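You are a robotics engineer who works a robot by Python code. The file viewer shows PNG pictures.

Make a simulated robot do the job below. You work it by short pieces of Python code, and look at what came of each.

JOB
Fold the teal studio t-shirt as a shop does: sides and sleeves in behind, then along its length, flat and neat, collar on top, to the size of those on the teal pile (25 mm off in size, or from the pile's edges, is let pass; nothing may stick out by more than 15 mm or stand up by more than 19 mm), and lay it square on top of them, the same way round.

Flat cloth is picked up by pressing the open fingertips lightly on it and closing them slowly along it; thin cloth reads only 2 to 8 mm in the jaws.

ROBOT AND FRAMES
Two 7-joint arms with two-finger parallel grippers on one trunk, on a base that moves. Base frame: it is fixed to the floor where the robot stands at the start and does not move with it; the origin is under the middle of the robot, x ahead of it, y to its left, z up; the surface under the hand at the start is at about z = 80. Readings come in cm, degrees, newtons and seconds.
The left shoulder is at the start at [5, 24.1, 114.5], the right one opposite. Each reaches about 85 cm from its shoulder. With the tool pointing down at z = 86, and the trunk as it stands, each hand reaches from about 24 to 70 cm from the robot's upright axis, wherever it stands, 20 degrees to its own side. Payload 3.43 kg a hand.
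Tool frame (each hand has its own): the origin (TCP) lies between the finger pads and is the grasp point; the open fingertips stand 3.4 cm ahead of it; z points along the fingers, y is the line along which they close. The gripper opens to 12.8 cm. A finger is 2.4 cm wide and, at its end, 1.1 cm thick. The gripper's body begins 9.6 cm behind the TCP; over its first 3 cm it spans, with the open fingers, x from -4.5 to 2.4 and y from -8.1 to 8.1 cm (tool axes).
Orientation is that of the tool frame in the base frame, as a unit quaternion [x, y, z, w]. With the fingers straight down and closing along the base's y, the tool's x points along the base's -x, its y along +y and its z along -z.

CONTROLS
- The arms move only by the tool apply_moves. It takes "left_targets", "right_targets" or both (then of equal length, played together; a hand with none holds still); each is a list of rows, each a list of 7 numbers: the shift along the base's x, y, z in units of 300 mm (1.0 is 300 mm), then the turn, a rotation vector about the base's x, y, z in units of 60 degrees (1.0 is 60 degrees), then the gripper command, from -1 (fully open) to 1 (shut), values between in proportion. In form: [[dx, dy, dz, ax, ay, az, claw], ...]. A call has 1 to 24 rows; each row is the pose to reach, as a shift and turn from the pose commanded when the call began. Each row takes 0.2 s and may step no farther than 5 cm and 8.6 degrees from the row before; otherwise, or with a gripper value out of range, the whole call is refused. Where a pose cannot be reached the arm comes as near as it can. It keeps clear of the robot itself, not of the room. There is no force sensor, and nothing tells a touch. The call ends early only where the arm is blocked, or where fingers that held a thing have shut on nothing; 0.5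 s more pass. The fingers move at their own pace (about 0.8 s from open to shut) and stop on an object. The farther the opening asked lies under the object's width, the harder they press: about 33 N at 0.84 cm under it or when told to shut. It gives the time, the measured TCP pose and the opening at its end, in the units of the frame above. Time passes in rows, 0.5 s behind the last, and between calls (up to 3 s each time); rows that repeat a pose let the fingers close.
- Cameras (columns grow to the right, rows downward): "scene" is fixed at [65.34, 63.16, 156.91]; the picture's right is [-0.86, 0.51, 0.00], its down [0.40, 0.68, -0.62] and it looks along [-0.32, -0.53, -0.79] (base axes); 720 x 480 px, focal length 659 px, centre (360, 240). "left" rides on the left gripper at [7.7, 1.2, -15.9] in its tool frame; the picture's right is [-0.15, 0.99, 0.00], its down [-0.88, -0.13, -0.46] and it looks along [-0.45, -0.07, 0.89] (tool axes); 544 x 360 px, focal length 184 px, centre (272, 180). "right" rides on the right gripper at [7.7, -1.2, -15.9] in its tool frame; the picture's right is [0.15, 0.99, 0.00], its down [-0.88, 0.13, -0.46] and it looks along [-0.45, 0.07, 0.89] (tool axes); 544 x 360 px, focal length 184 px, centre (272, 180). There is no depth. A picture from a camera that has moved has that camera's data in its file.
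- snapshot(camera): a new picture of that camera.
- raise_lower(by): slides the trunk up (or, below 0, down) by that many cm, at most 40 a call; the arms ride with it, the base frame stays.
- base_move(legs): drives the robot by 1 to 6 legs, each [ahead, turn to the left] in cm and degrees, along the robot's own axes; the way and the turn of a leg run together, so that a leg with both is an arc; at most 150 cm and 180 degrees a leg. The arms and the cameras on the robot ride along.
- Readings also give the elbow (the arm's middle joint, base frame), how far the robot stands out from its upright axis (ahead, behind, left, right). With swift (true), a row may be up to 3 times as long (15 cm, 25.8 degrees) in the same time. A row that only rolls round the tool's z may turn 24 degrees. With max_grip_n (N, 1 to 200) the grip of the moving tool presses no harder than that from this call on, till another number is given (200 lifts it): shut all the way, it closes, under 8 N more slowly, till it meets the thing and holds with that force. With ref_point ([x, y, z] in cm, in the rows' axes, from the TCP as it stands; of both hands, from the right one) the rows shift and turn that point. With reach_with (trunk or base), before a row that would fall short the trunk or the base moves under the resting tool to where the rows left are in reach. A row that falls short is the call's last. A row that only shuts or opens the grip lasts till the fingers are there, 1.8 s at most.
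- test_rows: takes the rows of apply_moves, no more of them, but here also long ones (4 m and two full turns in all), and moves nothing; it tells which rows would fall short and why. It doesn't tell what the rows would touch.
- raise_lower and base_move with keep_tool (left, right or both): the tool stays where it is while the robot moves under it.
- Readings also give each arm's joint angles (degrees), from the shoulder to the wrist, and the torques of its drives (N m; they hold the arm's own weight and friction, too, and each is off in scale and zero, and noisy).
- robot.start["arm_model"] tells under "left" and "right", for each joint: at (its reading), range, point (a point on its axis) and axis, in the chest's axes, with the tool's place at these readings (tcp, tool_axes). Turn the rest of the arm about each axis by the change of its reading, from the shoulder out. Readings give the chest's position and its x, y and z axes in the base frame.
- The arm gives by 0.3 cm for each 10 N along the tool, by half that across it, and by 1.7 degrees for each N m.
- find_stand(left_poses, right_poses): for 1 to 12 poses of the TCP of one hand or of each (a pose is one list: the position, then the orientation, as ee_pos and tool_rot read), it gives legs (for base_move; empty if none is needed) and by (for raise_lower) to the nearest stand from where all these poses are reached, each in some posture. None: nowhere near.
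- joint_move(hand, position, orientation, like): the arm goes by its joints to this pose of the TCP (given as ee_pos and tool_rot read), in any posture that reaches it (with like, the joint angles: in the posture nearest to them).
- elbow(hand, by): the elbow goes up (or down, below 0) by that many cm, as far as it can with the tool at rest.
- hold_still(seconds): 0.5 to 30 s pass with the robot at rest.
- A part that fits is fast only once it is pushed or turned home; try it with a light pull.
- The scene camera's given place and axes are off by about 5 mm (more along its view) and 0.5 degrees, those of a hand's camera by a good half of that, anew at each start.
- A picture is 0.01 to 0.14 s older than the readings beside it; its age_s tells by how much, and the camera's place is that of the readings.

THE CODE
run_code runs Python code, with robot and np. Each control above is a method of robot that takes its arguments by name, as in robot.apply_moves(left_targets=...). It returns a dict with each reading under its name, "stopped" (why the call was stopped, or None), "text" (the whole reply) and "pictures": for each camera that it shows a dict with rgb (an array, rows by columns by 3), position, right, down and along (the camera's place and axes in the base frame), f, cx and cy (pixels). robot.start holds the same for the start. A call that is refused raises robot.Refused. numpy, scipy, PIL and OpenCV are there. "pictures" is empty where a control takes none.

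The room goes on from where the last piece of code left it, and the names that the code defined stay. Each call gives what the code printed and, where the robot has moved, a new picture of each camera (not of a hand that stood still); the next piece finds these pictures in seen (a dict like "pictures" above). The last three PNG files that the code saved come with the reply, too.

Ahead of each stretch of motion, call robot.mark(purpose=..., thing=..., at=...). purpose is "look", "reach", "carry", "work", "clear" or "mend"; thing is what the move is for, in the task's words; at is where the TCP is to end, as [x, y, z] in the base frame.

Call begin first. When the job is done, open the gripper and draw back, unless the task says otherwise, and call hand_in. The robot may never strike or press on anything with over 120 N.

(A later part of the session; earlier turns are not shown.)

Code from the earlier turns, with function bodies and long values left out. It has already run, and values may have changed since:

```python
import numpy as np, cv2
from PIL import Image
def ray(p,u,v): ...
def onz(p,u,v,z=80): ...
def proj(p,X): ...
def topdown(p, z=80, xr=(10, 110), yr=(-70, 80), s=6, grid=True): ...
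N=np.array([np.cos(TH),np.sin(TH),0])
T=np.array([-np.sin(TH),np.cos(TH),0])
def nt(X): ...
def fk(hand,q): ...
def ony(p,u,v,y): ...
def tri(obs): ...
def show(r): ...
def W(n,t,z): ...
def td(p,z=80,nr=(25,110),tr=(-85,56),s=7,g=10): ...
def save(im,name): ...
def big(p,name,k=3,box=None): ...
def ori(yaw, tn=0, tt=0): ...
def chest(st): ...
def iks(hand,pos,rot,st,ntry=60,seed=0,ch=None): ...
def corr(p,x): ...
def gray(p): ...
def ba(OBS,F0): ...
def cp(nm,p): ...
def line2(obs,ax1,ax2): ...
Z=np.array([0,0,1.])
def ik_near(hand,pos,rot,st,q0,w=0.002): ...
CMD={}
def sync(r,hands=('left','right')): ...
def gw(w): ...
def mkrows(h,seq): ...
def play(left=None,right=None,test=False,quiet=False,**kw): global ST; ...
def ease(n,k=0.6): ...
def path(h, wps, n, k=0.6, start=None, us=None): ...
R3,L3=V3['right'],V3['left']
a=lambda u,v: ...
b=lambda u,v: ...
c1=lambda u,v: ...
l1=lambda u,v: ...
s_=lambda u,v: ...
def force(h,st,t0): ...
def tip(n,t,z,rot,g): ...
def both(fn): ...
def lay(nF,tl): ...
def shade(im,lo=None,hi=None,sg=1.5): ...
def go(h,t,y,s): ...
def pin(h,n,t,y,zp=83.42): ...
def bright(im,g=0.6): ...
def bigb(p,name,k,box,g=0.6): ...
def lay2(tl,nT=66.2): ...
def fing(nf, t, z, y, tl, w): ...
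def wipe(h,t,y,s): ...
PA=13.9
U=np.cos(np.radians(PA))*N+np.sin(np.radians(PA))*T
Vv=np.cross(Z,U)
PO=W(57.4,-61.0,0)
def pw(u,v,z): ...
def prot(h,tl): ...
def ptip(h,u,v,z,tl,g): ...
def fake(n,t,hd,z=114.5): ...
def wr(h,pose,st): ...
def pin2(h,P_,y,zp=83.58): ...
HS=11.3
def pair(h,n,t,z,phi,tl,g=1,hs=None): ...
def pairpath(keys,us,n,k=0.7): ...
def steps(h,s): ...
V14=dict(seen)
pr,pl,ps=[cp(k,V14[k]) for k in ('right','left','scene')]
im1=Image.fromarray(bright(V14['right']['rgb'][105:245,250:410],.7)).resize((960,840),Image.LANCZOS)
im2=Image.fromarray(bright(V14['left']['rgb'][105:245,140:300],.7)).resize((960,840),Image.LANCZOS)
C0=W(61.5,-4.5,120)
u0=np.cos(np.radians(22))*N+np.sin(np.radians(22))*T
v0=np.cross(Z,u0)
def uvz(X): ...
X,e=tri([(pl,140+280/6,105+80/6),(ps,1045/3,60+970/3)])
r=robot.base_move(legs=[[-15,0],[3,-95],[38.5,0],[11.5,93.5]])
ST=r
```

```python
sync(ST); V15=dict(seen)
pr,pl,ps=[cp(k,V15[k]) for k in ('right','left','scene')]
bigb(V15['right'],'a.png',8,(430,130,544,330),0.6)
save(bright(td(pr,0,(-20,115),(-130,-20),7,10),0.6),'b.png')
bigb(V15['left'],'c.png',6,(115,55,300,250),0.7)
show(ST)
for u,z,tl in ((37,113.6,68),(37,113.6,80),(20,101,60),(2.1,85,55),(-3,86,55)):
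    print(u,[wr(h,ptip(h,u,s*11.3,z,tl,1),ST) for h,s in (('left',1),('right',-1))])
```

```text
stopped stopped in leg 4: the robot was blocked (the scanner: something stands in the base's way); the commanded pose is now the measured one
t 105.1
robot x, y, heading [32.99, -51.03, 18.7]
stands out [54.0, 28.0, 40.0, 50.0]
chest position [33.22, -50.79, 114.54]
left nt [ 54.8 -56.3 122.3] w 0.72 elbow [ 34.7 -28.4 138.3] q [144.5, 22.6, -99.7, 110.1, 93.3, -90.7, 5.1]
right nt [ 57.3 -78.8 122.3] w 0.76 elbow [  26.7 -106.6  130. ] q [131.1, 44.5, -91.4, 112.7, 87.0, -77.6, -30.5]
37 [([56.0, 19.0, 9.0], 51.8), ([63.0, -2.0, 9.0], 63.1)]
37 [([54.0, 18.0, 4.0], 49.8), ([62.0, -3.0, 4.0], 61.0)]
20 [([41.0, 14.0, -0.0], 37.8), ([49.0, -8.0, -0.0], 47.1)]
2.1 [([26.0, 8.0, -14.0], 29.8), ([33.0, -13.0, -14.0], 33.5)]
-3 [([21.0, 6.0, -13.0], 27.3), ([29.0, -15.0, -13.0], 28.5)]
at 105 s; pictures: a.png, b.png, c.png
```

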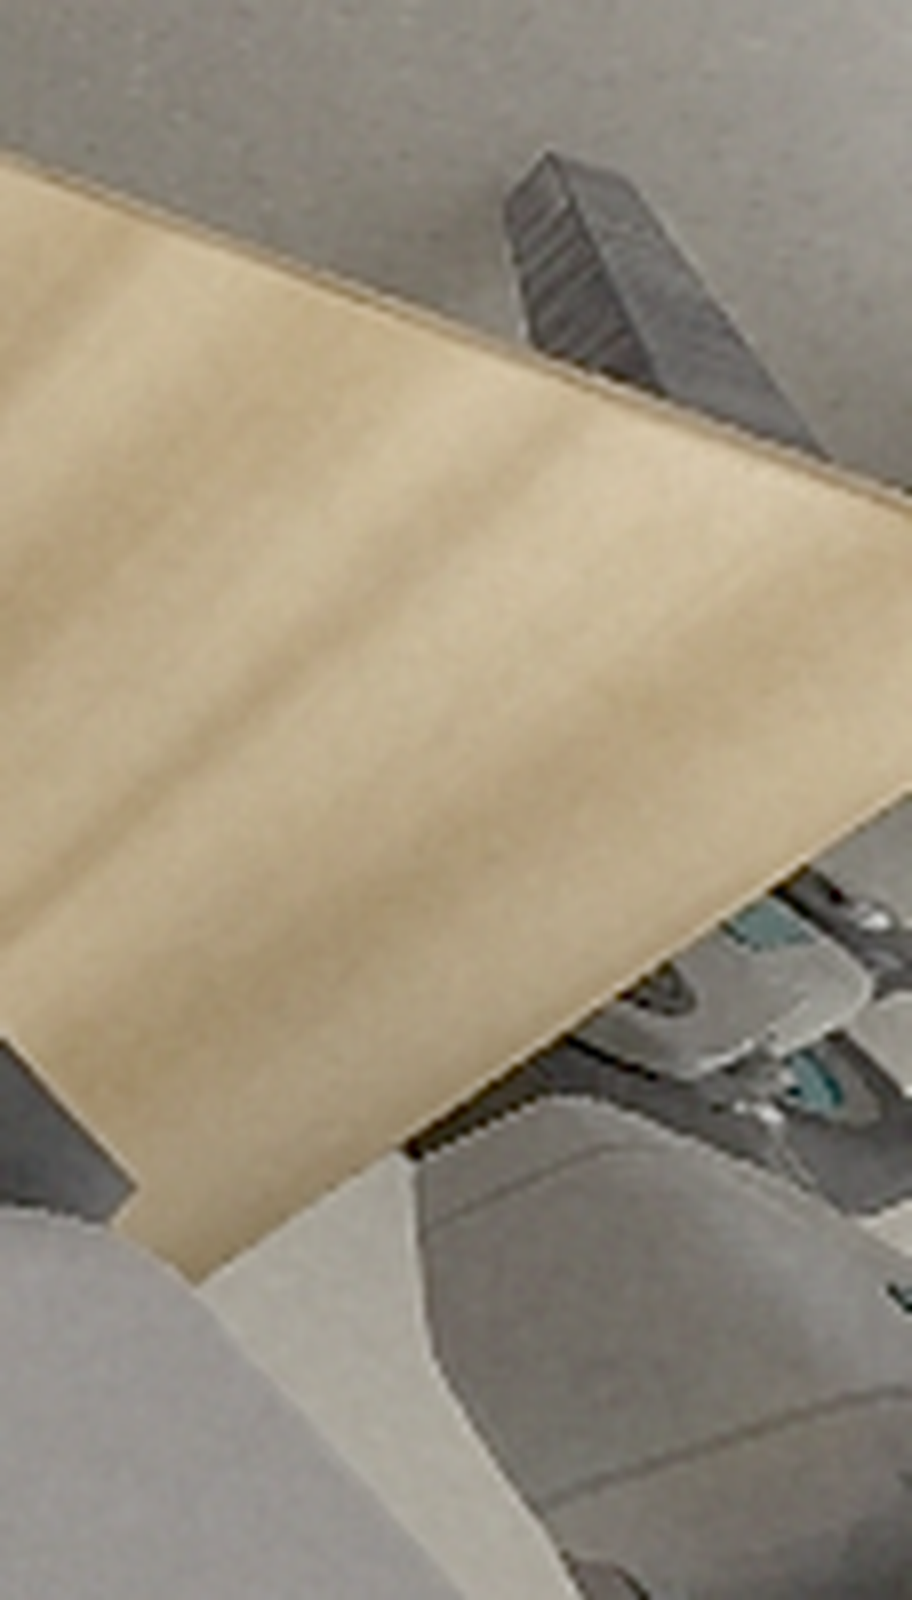

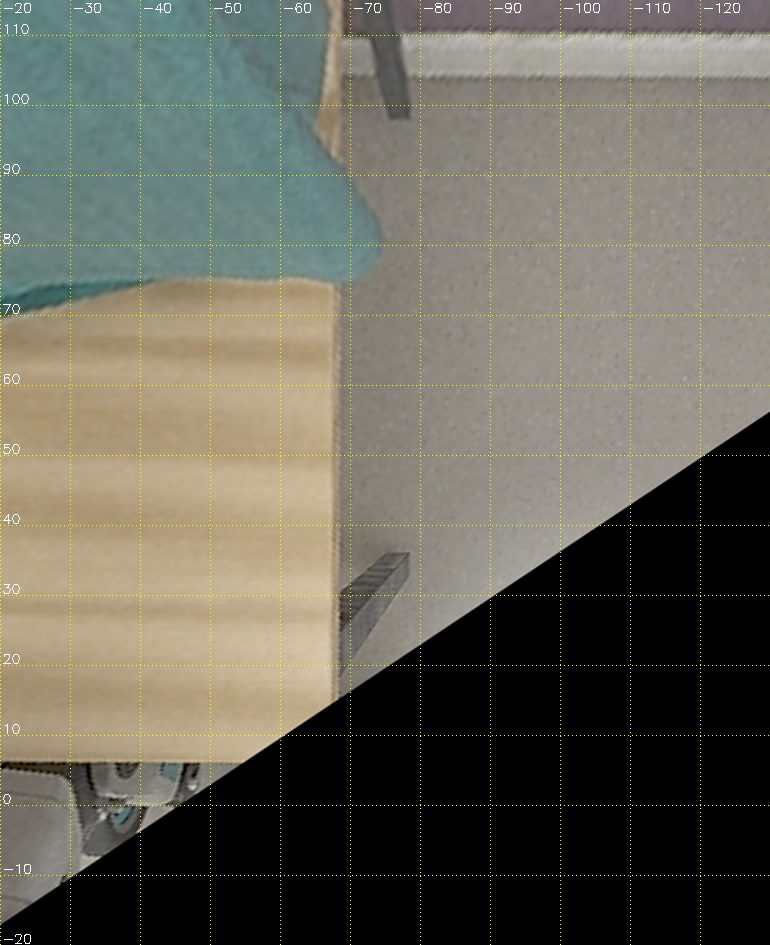

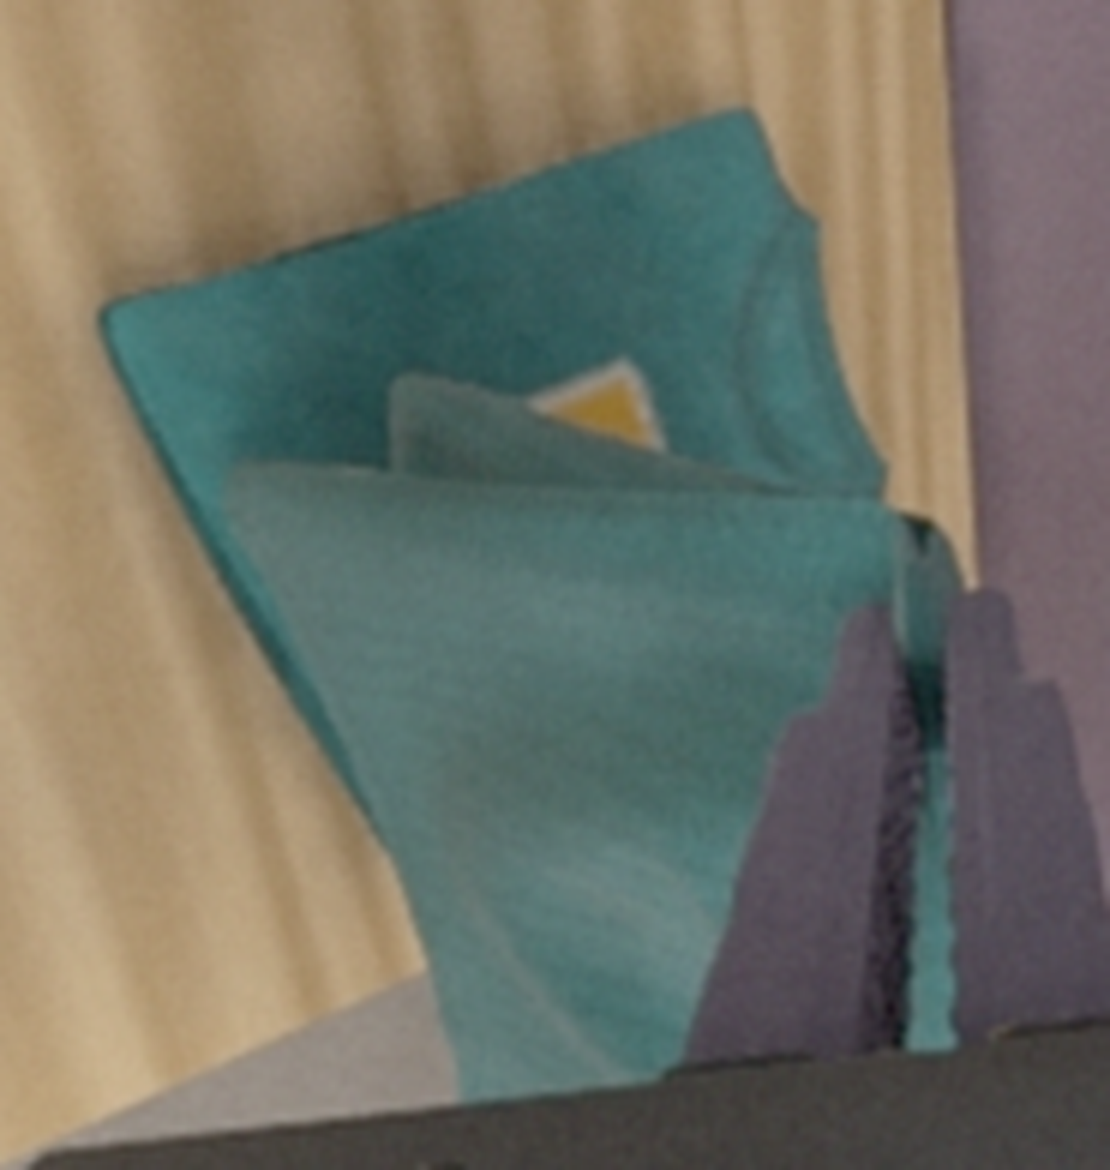

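```python
def tdp(p,z,ur=(-8,44),vr=(-22,22),s=16,g=5):
    us=np.arange(ur[1],ur[0],-1/s); vs=np.arange(vr[1],vr[0],-1/s); VV,UU=np.meshgrid(vs,us)
    uv,a=proj(p,PO+UU[...,None]*U+VV[...,None]*Vv+z*Z); uv[a<=0]=-10
    im=bright(cv2.remap(np.ascontiguousarray(p['rgb']),uv[...,0].astype(np.float32),uv[...,1].astype(np.float32),cv2.INTER_CUBIC),0.7)
    if g:
        for x in range(int(np.ceil(ur[0]/g)*g),int(ur[1])+1,g):
            r_=int(round((ur[1]-x)*s)); im[r_:r_+1,::4]=(255,255,0); cv2.putText(im,str(x),(2,r_-2),0,0.45,(255,255,255),1)
        for y in range(int(np.ceil(vr[0]/g)*g),int(vr[1])+1,g):
            c_=int(round((vr[1]-y)*s)); im[::4,c_:c_+1]=(255,255,0); cv2.putText(im,str(y),(c_+2,12),0,0.45,(255,255,255),1)
    return im
save(np.hstack([tdp(pl,82.9),tdp(cp('right',R3),82.9)]),'a.png')
def tipof(h): return CMD[h][0]+3.4*CMD[h][1].as_matrix()[:,2]
def puv(X): d=np.asarray(X)-PO; return np.round([d@U,d@Vv,d[2]],2)
tl_,tr_=tipof('left'),tipof('right'); cc=(tl_+tr_)/2; dv=tl_-tr_; phi0=np.degrees(np.arctan2(-dv@N,dv@T))
print(puv(cc),np.linalg.norm(dv),phi0)
def pk(u,v,z,tl,hs=HS,phi=PA): c_=nt(pw(u,v,z)); X=pw(u,v,z); return (X@N,X@T,z,phi,tl,hs)
k0=(cc@N,cc@T,cc[2],phi0,48,np.linalg.norm(dv)/2)
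for ut,tl in ((36,84),(35.5,84),(35,82),(35,78)):
    sl,sr=pairpath([k0,pk(18,-1.5,119.8,66,phi=12),pk(ut,0.3,117.5,tl)],[0,0.5,1],20,0.95)
    sl2=[pair('left',*pk(ut,0.3,113,tl)[:5]),pair('left',*pk(20,0.3,101,68)[:5]),pair('left',*pk(2.1,0.3,85,58)[:5]),pair('left',*pk(-2.5,0.3,85.8,56)[:5])]
    sr2=[pair('right',*pk(ut,0.3,113,tl)[:5]),pair('right',*pk(20,0.3,101,68)[:5]),pair('right',*pk(2.1,0.3,85,58)[:5]),pair('right',*pk(-2.5,0.3,85.8,56)[:5])]
    print(ut,tl,end=' '); play(sl+sl2,sr+sr2,test=True)
```

```text
[ -0.36  -6.33 120.  ] 22.616081899254155 6.455752594136683
36 84 every row is in reach
35.5 84 every row is in reach
35 82 every row is in reach
35 78 every row is in reach
at 107 s; pictures: scene, a.png
```

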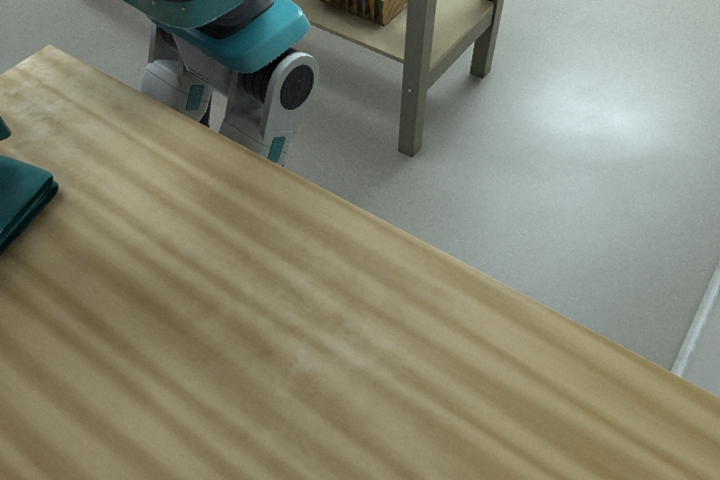

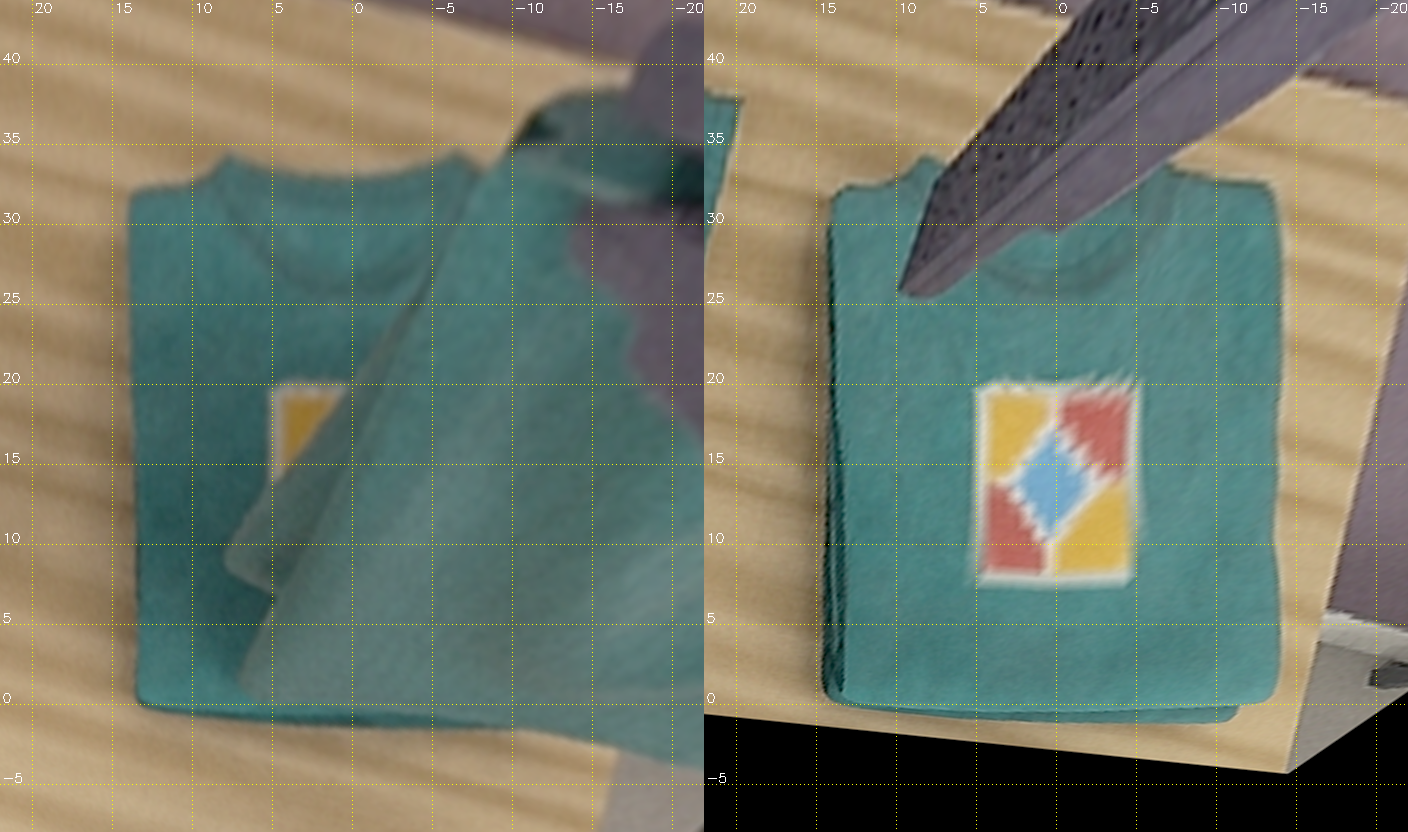

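```python
k1=pk(35.5,0.2,117.5,82)
sl,sr=pairpath([k0,pk(18,-1.8,119.8,66,phi=11.5),k1],[0,0.5,1],22,0.95)
print(steps('left',sl),steps('right',sr))
robot.mark(purpose='carry',thing='teal studio t-shirt onto the teal pile',at=sr[-1][0].tolist())
if 'every row' in play(sl,sr,test=True): r=play(sl,sr)
```

```text
(np.float64(2.4), np.float64(2.4)) (np.float64(2.59), np.float64(2.4))
every row is in reach
left err 0.04 0.3
right err 0.03 0.3
stopped None
t 112.4
robot x, y, heading [32.99, -51.03, 18.7]
stands out [86.0, 28.0, 45.0, 30.0]
chest position [33.23, -50.79, 114.5]
left nt [ 85.8 -42.1 117.9] w 0.7 elbow [ 42.9 -26.2 127. ] q [118.5, 28.2, -122.3, 82.5, 30.1, -62.9, 10.4]
right nt [ 91.2 -64.  118. ] w 0.74 elbow [ 41.9 -83.5 119.2] q [99.2, -4.3, -97.5, 33.3, 44.5, -20.7, -31.7]
at 112 s; pictures: scene, right, left
```

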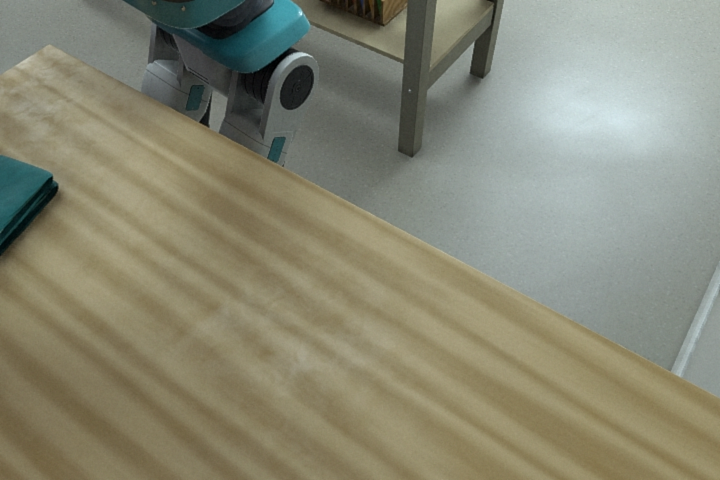

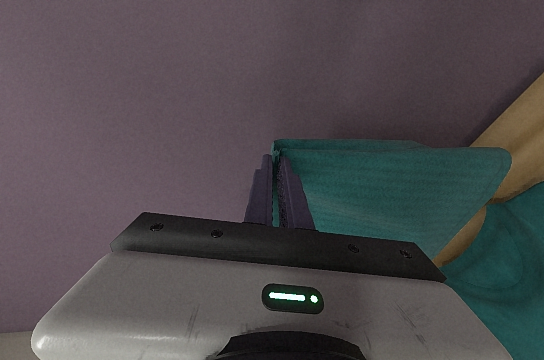

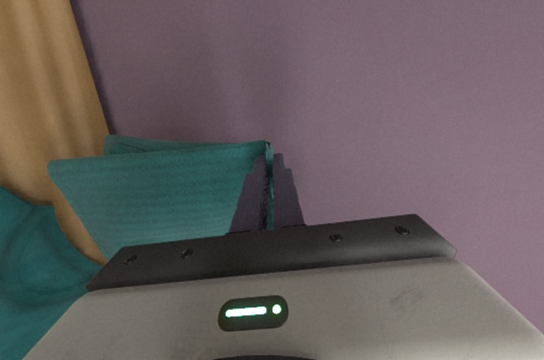

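```python
V16=dict(seen)
pr,pl,ps=[cp(k,V16[k]) for k in ('right','left','scene')]
im1=Image.fromarray(bright(V16['right']['rgb'][120:300,364:544],.6)).resize((900,900),Image.LANCZOS)
im2=Image.fromarray(bright(V16['left']['rgb'][120:300,0:180],.6)).resize((900,900),Image.LANCZOS)
save(np.hstack([np.array(im1),np.array(im2)]),'a.png')
for z in (86.5,87.5):
    print(z,'R hem',puv(onz(pr,505,150,z)),puv(onz(pr,511,160,z)),'R sh',puv(onz(pr,413,142,z)),'L hem',puv(onz(pl,49,161,z)),'L sh',puv(onz(pl,107,136,z)))
```

```text
86.5 R hem [ 35.38 -15.66  86.5 ] [ 34.2  -14.69  86.5 ] R sh [ 48.89 -12.78  86.5 ] L hem [36.2  14.51 86.5 ] L sh [45.56 15.52 86.5 ]
87.5 R hem [ 34.84 -15.75  87.5 ] [ 33.69 -14.81  87.5 ] R sh [ 47.96 -12.96  87.5 ] L hem [35.65 14.64 87.5 ] L sh [44.74 15.62 87.5 ]
at 112 s; pictures: a.png
```

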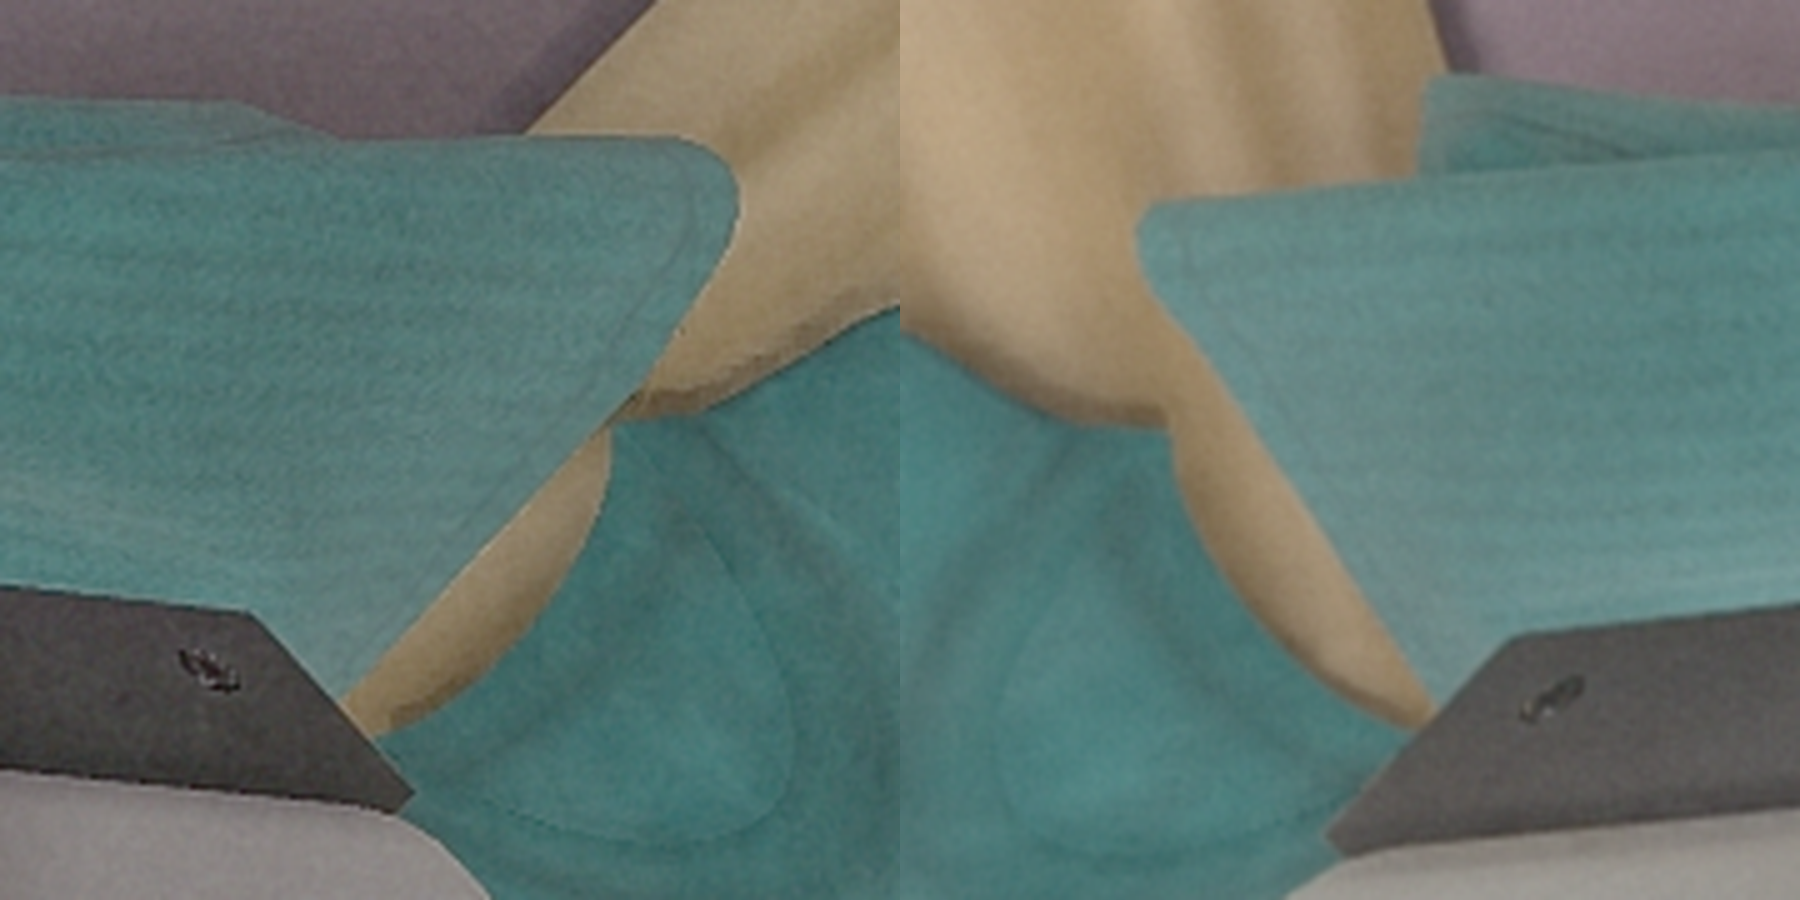

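```python
def arcus(keys):
    K=np.array(keys); d=np.linalg.norm(np.diff(K[:,:3],axis=0),axis=1); return np.r_[0,np.cumsum(d)]/d.sum()
VO=0.5
keys=[k1,pk(35.3,VO,113.5,81),pk(32,VO,111.8,79),pk(27.8,VO,109,76),pk(21.3,VO,103.1,72),pk(13.7,VO,95.2,66)]
sl,sr=pairpath(keys,arcus(keys),24,0.6); k2=keys[-1]
print(steps('left',sl),steps('right',sr))
robot.mark(purpose='carry',thing='teal studio t-shirt onto the teal pile',at=pair('right',*pk(2.1,VO,85,58)[:5])[0].tolist())
if 'every row' in play(sl,sr,test=True): r=play(sl,sr)
```

```text
(np.float64(1.78), np.float64(1.0)) (np.float64(1.78), np.float64(1.0))
every row is in reach
left err 0.06 0.2
right err 0.04 0.2
stopped None
t 117.8
robot x, y, heading [32.99, -51.03, 18.7]
stands out [66.0, 28.0, 44.0, 44.0]
chest position [33.21, -50.79, 114.52]
left nt [ 64.8 -47.   96.6] w 0.7 elbow [ 44.9 -26.1 121.2] q [106.2, 28.6, -124.9, 123.0, 28.5, -94.2, 35.7]
right nt [ 70.3 -69.   96.6] w 0.72 elbow [  37.5 -101.   112.1] q [85.9, 29.7, -100.5, 104.8, 14.6, -54.7, -3.0]
at 118 s; pictures: scene, right, left
```

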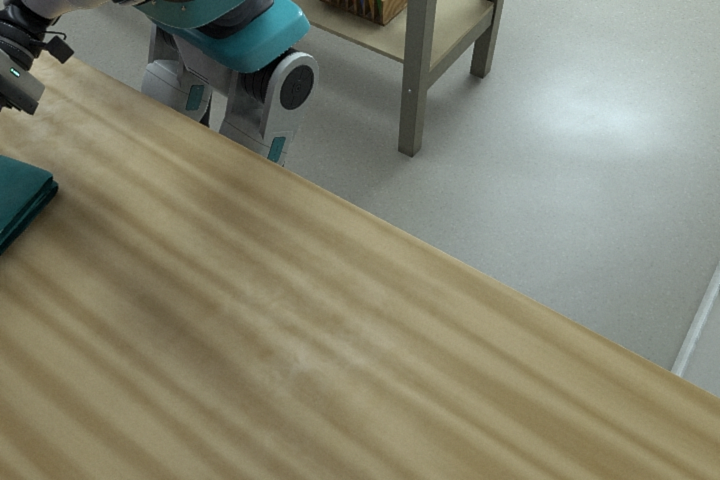

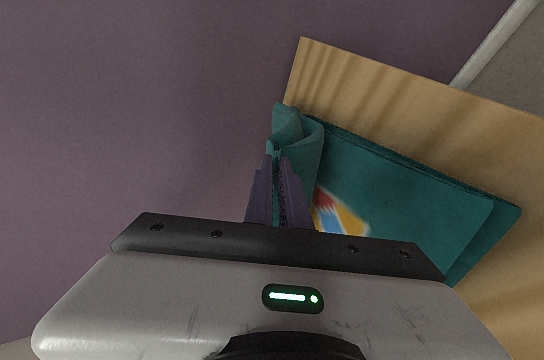

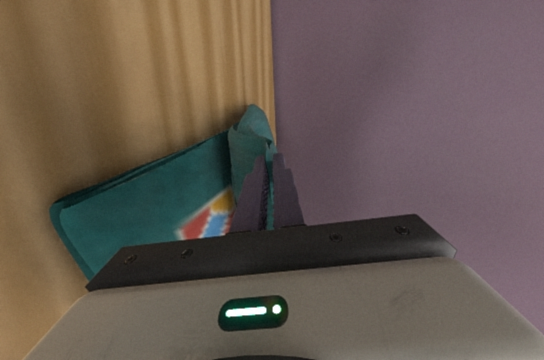

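```python
V17=dict(seen)
pr,pl,ps=[cp(k,V17[k]) for k in ('right','left','scene')]
im1=Image.fromarray(bright(V17['right']['rgb'][90:230,250:370],.55)).resize((840,980),Image.LANCZOS)
im2=Image.fromarray(bright(V17['left']['rgb'][90:230,180:300],.55)).resize((840,980),Image.LANCZOS)
save(np.hstack([np.array(im1),np.array(im2)]),'a.png')
print(puv(pr['position']),puv(pl['position']))
def onv(p,a_,b_,v):
    o,d=ray(p,a_,b_); t=(v-(o-PO)@Vv)/(d@Vv); return puv(o+t*d)
for uv in ((275,103),(295,108),(303,117),(322,124),(325,135),(272,135)): print('R',uv,onv(pr,*uv,-14.5),puv(onz(pr,*uv,83.5)))
for uv in ((250,105),(262,108),(240,122),(229,130),(272,135)): print('L',uv,onv(pl,*uv,14.5),puv(onz(pl,*uv,83.5)))
```

```text
[ -3.62 -18.58 104.21] [ -3.1   19.48 104.08]
R (275, 103) [ 46.89 -14.5   80.24] [ 40.02 -15.06  83.5 ]
R (295, 108) [ 39.45 -14.5   78.01] [ 30.42 -15.35  83.5 ]
R (303, 117) [ 25.34 -14.5   84.6 ] [ 26.97 -14.27  83.5 ]
R (322, 124) [ 19.86 -14.5   84.57] [ 21.14 -14.28  83.5 ]
R (325, 135) [ 13.01 -14.5   89.46] [ 19.74 -12.85  83.5 ]
R (272, 135) [ 12.08 -14.5   96.6 ] [39.12 -7.48 83.5 ]
L (250, 105) [57.92 14.5  67.67] [31.39 16.67 83.5 ]
L (262, 108) [44.16 14.5  79.41] [36.33 15.33 83.5 ]
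L (240, 122) [25.82 14.5  84.08] [26.65 14.36 83.5 ]
L (229, 130) [19.83 14.5  85.93] [22.9  13.83 83.5 ]
L (272, 135) [15.84 14.5  94.9 ] [39.36  8.32 83.5 ]
at 118 s; pictures: a.png
```

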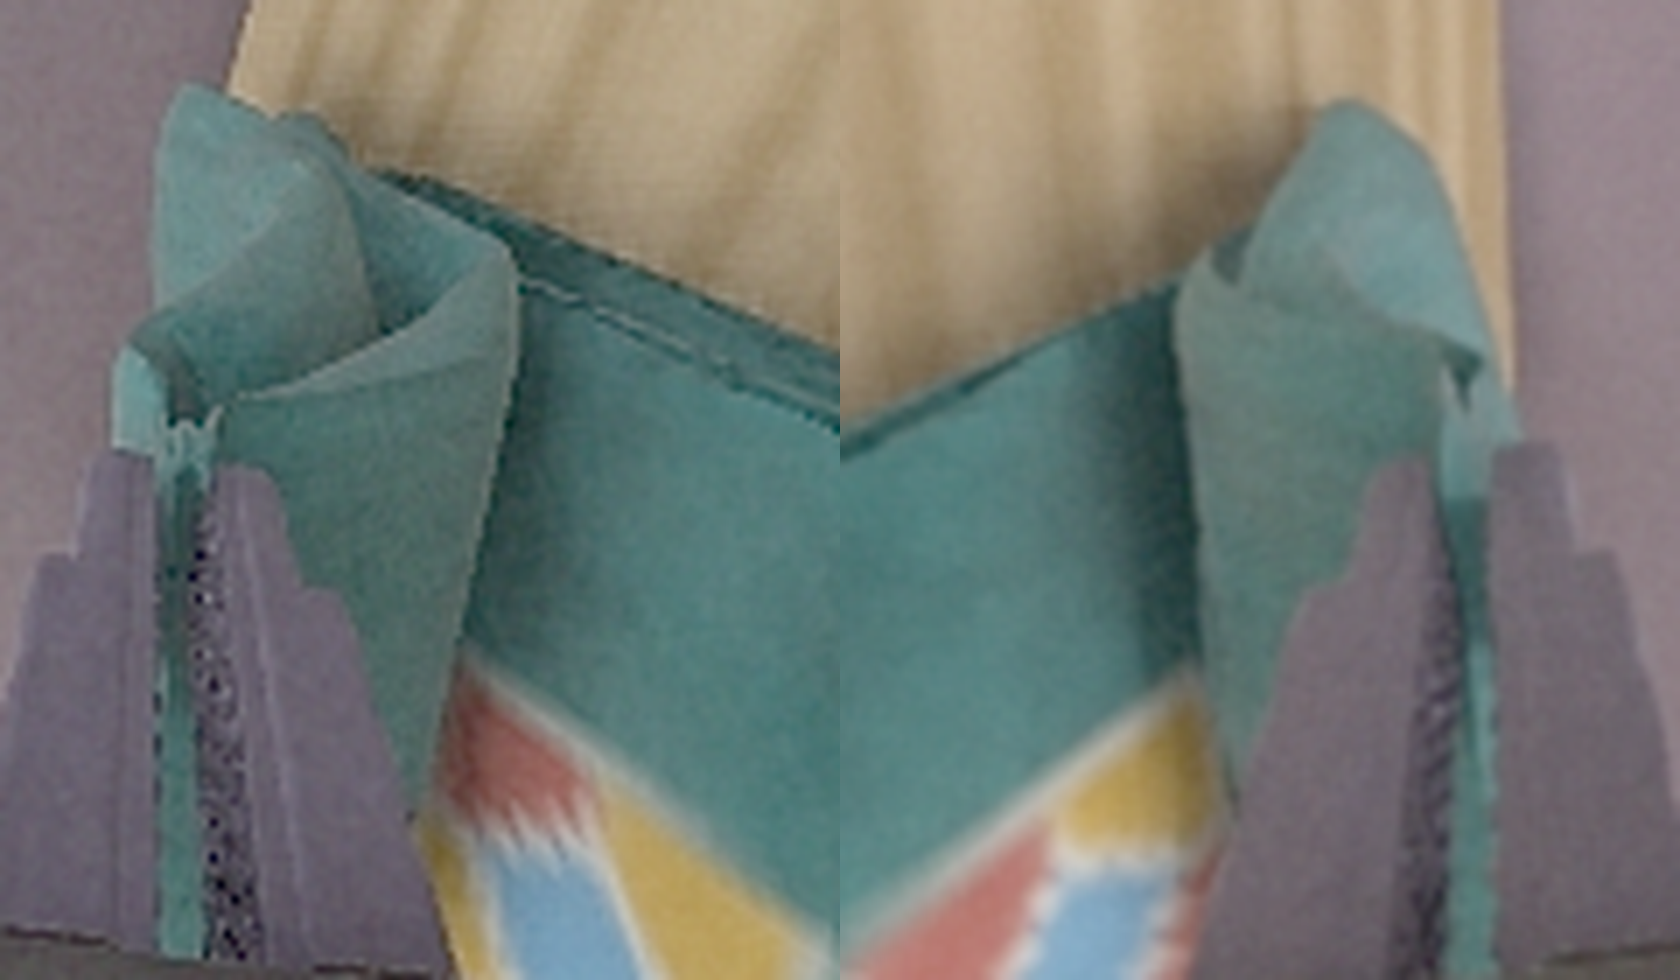

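```python
VO=0.3
keys=[k2,pk(8.3,0.4,89.6,62),pk(4.7,VO,86.3,59,hs=11.25),pk(2.1,VO,85.0,58,hs=11.2)]
sl,sr=pairpath(keys,arcus(keys),14,0.7); k3=keys[-1]
if 'every row' in play(sl,sr,test=True): r=play(sl,sr)
```

```text
every row is in reach
left err 0.08 0.4
right err 0.08 0.6
stopped None
t 121.3
robot x, y, heading [33.0, -51.03, 18.7]
stands out [55.0, 28.0, 39.0, 48.0]
chest position [33.22, -50.79, 114.53]
left nt [ 53.9 -50.   86.9] w 0.7 elbow [ 47.  -31.8 113.7] q [90.6, 18.1, -125.7, 129.0, 28.3, -108.0, 50.1]
right nt [ 59.3 -71.7  86.9] w 0.72 elbow [  33.9 -104.7  107.8] q [76.1, 38.2, -106.9, 121.5, 4.5, -63.9, 2.3]
at 121 s; pictures: scene, right, left
```

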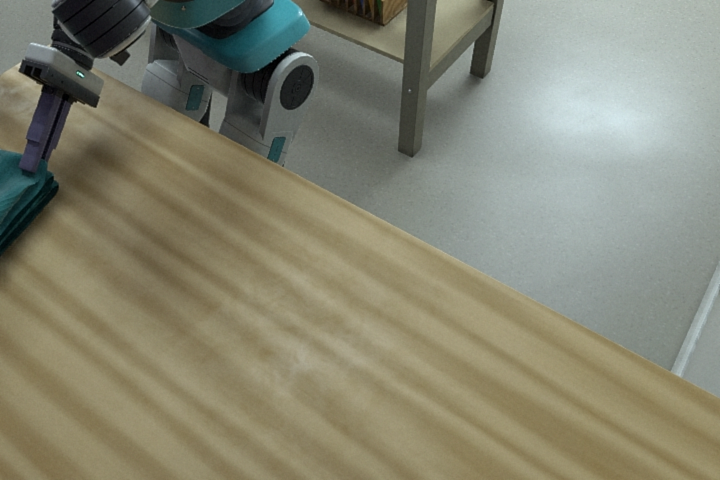

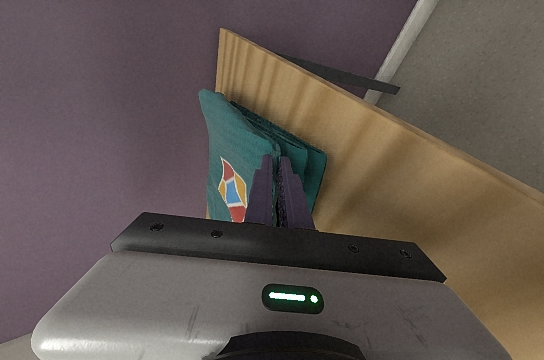

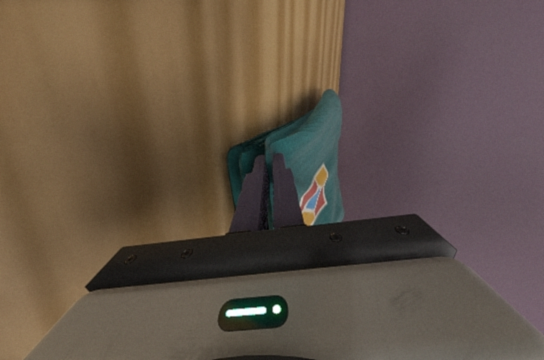

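```python
V18=dict(seen)
pr,pl,ps=[cp(k,V18[k]) for k in ('right','left','scene')]
im1=Image.fromarray(bright(V18['right']['rgb'][75:235,185:335],.55)).resize((900,960),Image.LANCZOS)
im2=Image.fromarray(bright(V18['left']['rgb'][75:235,210:360],.55)).resize((900,960),Image.LANCZOS)
save(np.hstack([np.array(im1),np.array(im2)]),'a.png')
bigb(V18['scene'],'b.png',9,(0,130,90,265),0.55)
print(puv(pr['position']),puv(pl['position']))
```

```text
[-13.89 -18.6   96.35] [-13.28  19.11  96.16]
at 121 s; pictures: a.png, b.png
```

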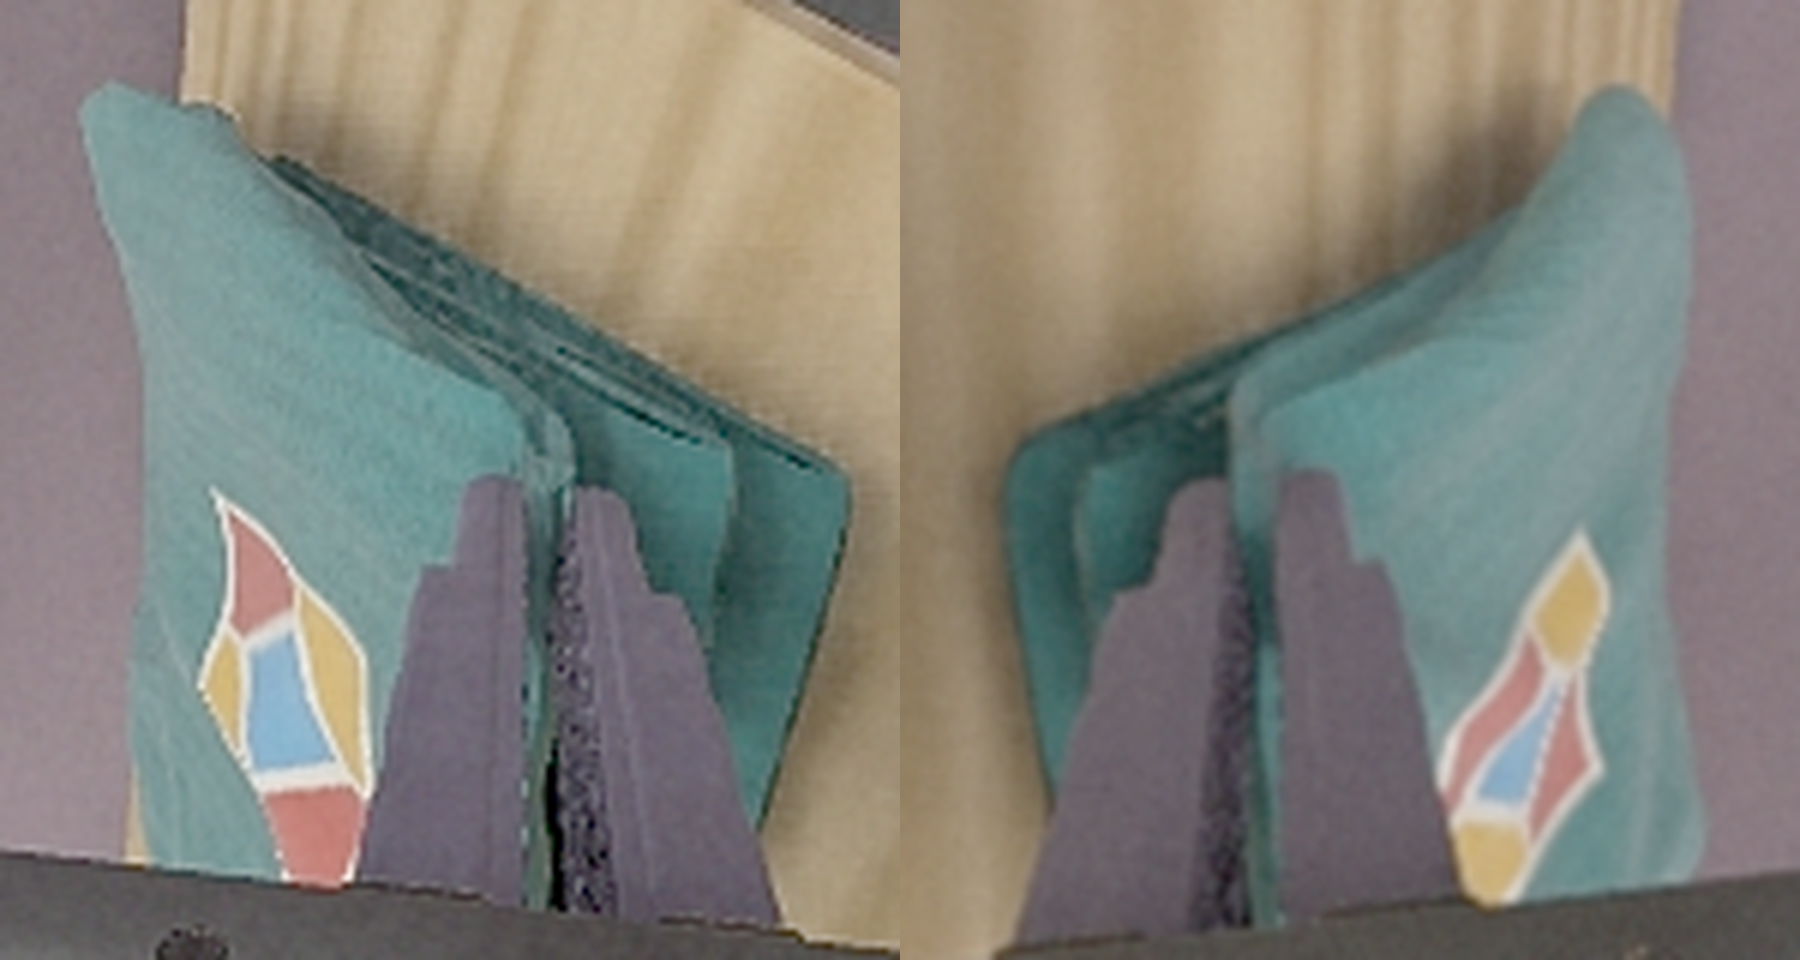

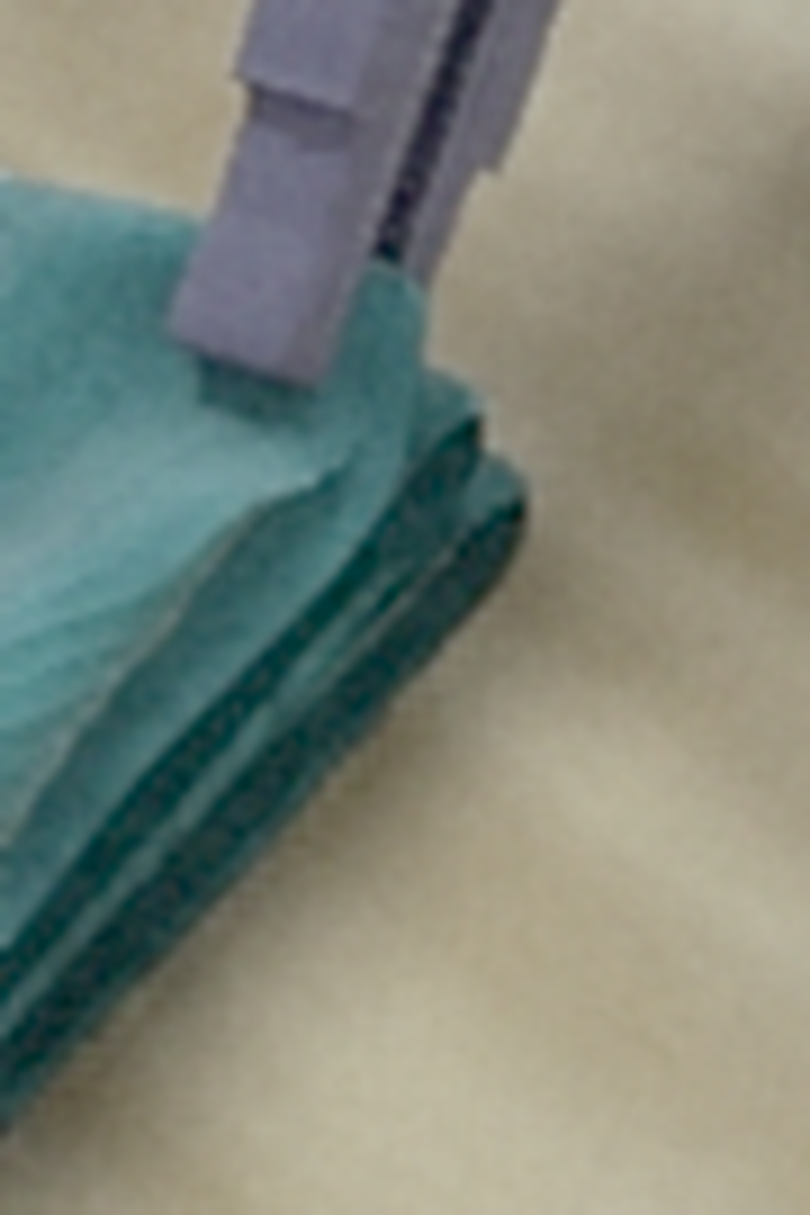

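```python
A=lambda a_,b_:(pr,185+a_/6-.5,75+b_/6-.5); B=lambda a_,b_:(pl,210+(a_-900)/6-.5,75+b_/6-.5)
for nm,ob in dict(logoTR=[A(213,485),B(1605,770)],logoTL=[A(200,690),B(1582,532)],shR=[A(82,105),B(1705,850)]).items():
    X,e=tri(ob); print(nm,puv(X),np.round(e,1).tolist())
def onu(p,a_,b_,u):
    o,d=ray(p,a_,b_); t=(u-(o-PO)@U)/(d@U); return puv(o+t*d)
for nm,pt in dict(R1=A(82,105),R2=A(110,82),R3=A(180,103),R4=A(225,108),R5=A(285,158),R6=A(110,240),R7=A(145,370),L1=B(1618,86),L2=B(1680,150),L3=B(1693,230),L4=B(1570,135),L5=B(1520,210),L6=B(1668,500)).items(): print(nm,onu(*pt,32),onu(*pt,28))
```

```text
logoTR [19.87 -5.21 85.64] [[-0.7, -0.0], [-0.7, -0.0]]
logoTL [21.34  3.56 84.99] [[1.6, 0.0], [1.7, -0.0]]
shR [ 29.23 -15.44  87.33] [[-0.5, -0.1], [-0.3, -0.0]]
R1 [ 32.   -15.23  86.66] [ 28.   -15.52  87.5 ]
R2 [ 32.   -16.1   85.66] [ 28.   -16.32  86.6 ]
R3 [ 32.   -15.7   83.14] [ 28.   -15.95  84.3 ]
R4 [ 32.   -15.72  81.43] [ 28.   -15.97  82.73]
R5 [ 32.   -14.16  78.94] [ 28.   -14.55  80.46]
R6 [ 32.   -10.6   85.78] [ 28.  -11.3  86.7]
R7 [32.   -5.55 84.51] [28.   -6.69 85.54]
L1 [32.   16.73 82.82] [28.   16.94 84.  ]
L2 [32.   14.32 85.08] [28.   14.74 86.06]
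L3 [32.   11.47 85.61] [28.   12.14 86.54]
L4 [32.   15.24 80.98] [28.   15.58 82.32]
L5 [32.   12.65 78.85] [28.   13.22 80.38]
L6 [32.    0.52 84.84] [28.    2.16 85.84]
at 121 s; pictures: none, as the robot has not moved
```

```python
def hp(h,u,v,z,tl,w): return ptip(h,u,v,z,tl,gw(w))
def rel(h):
    s=1 if h=='left' else -1; v=VO+s*11.2
    sq=[hp(h,2.35,v,85.4,58,2.6),hp(h,2.0,v,85.5,58,3.0),hp(h,1.0,v,85.5,57,3.0),hp(h,-0.3,v,85.5,55,3.2),hp(h,-1.6,v,85.8,52,3.4),hp(h,-2.8,v,87,49,3.6)]
    return sq+path(h,[hp(h,-3,v+s*0.5,91,44,5),hp(h,3,v+s*2,98,36,7),hp(h,12,v+s*3,100,30,8)],14,k=0.5,start=sq[-1])
sl,sr=rel('left'),rel('right')
robot.mark(purpose='clear',thing='teal studio t-shirt on the pile',at=sr[-1][0].tolist())
if 'every row' in play(sl,sr,test=True): r=play(sl,sr)
```

```text
every row is in reach
left err 0.06 0.1
right err 0.09 0.3
stopped None
t 126.1
robot x, y, heading [32.99, -51.04, 18.7]
stands out [69.0, 28.0, 50.0, 40.0]
chest position [33.21, -50.8, 114.46]
left nt [ 63.9 -44.4 103. ] w 8.06 elbow [ 40.6 -19.6 124.1] q [114.6, 42.3, -103.6, 109.1, 78.3, -84.9, -3.7]
right nt [ 70.7 -72.  102.9] w 8.1 elbow [ 39.  -97.  120.6] q [102.2, 21.3, -92.1, 78.8, 81.6, -70.9, -49.7]
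at 126 s; pictures: scene, right, left
```

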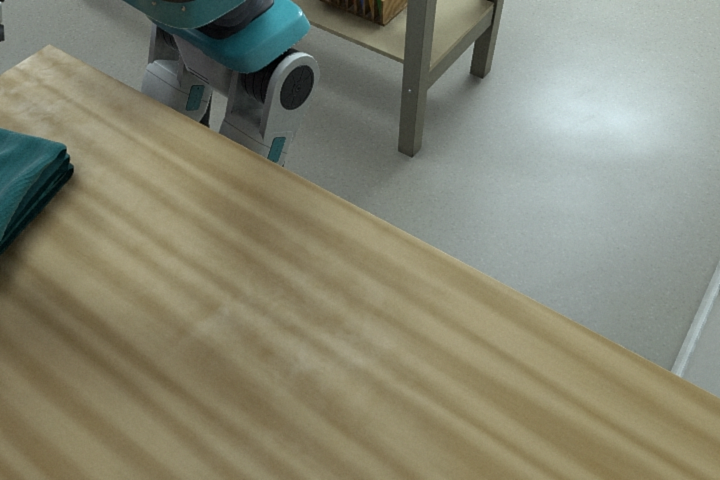

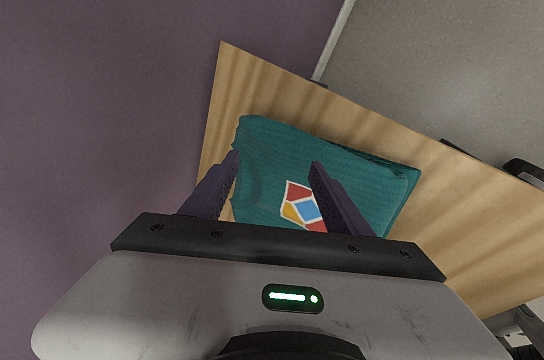

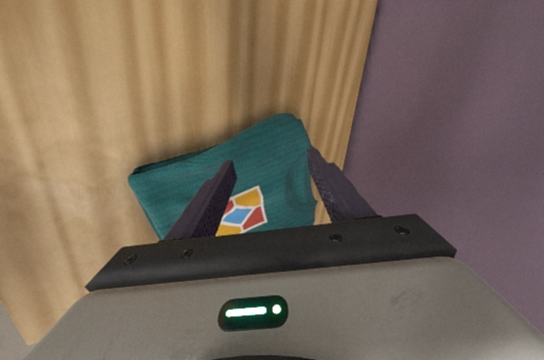

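```python
V19=dict(seen)
pr,pl,ps=[cp(k,V19[k]) for k in ('right','left','scene')]
def crop(p,box,k,g=0.55): 
    im=bright(p['rgb'][box[1]:box[3],box[0]:box[2]],g); return np.array(Image.fromarray(im).resize((im.shape[1]*k,im.shape[0]*k),Image.LANCZOS))
save(np.hstack([crop(V17['scene'],(0,110,90,265),6),crop(V18['scene'],(0,110,90,265),6),crop(V19['scene'],(0,110,90,265),6)]),'a.png')
save(np.vstack([crop(V19['right'],(210,100,440,245),6),crop(V19['left'],(110,100,340,245),6)]),'b.png')
save(np.hstack([tdp(pl,85,(-10,42)),tdp(pr,85,(-10,42))]),'c.png')
print(puv(pl['position']),puv(pr['position']))
```

```text
[  3.63  22.15 117.14] [  3.25 -21.58 117.51]
at 126 s; pictures: a.png, b.png, c.png
```

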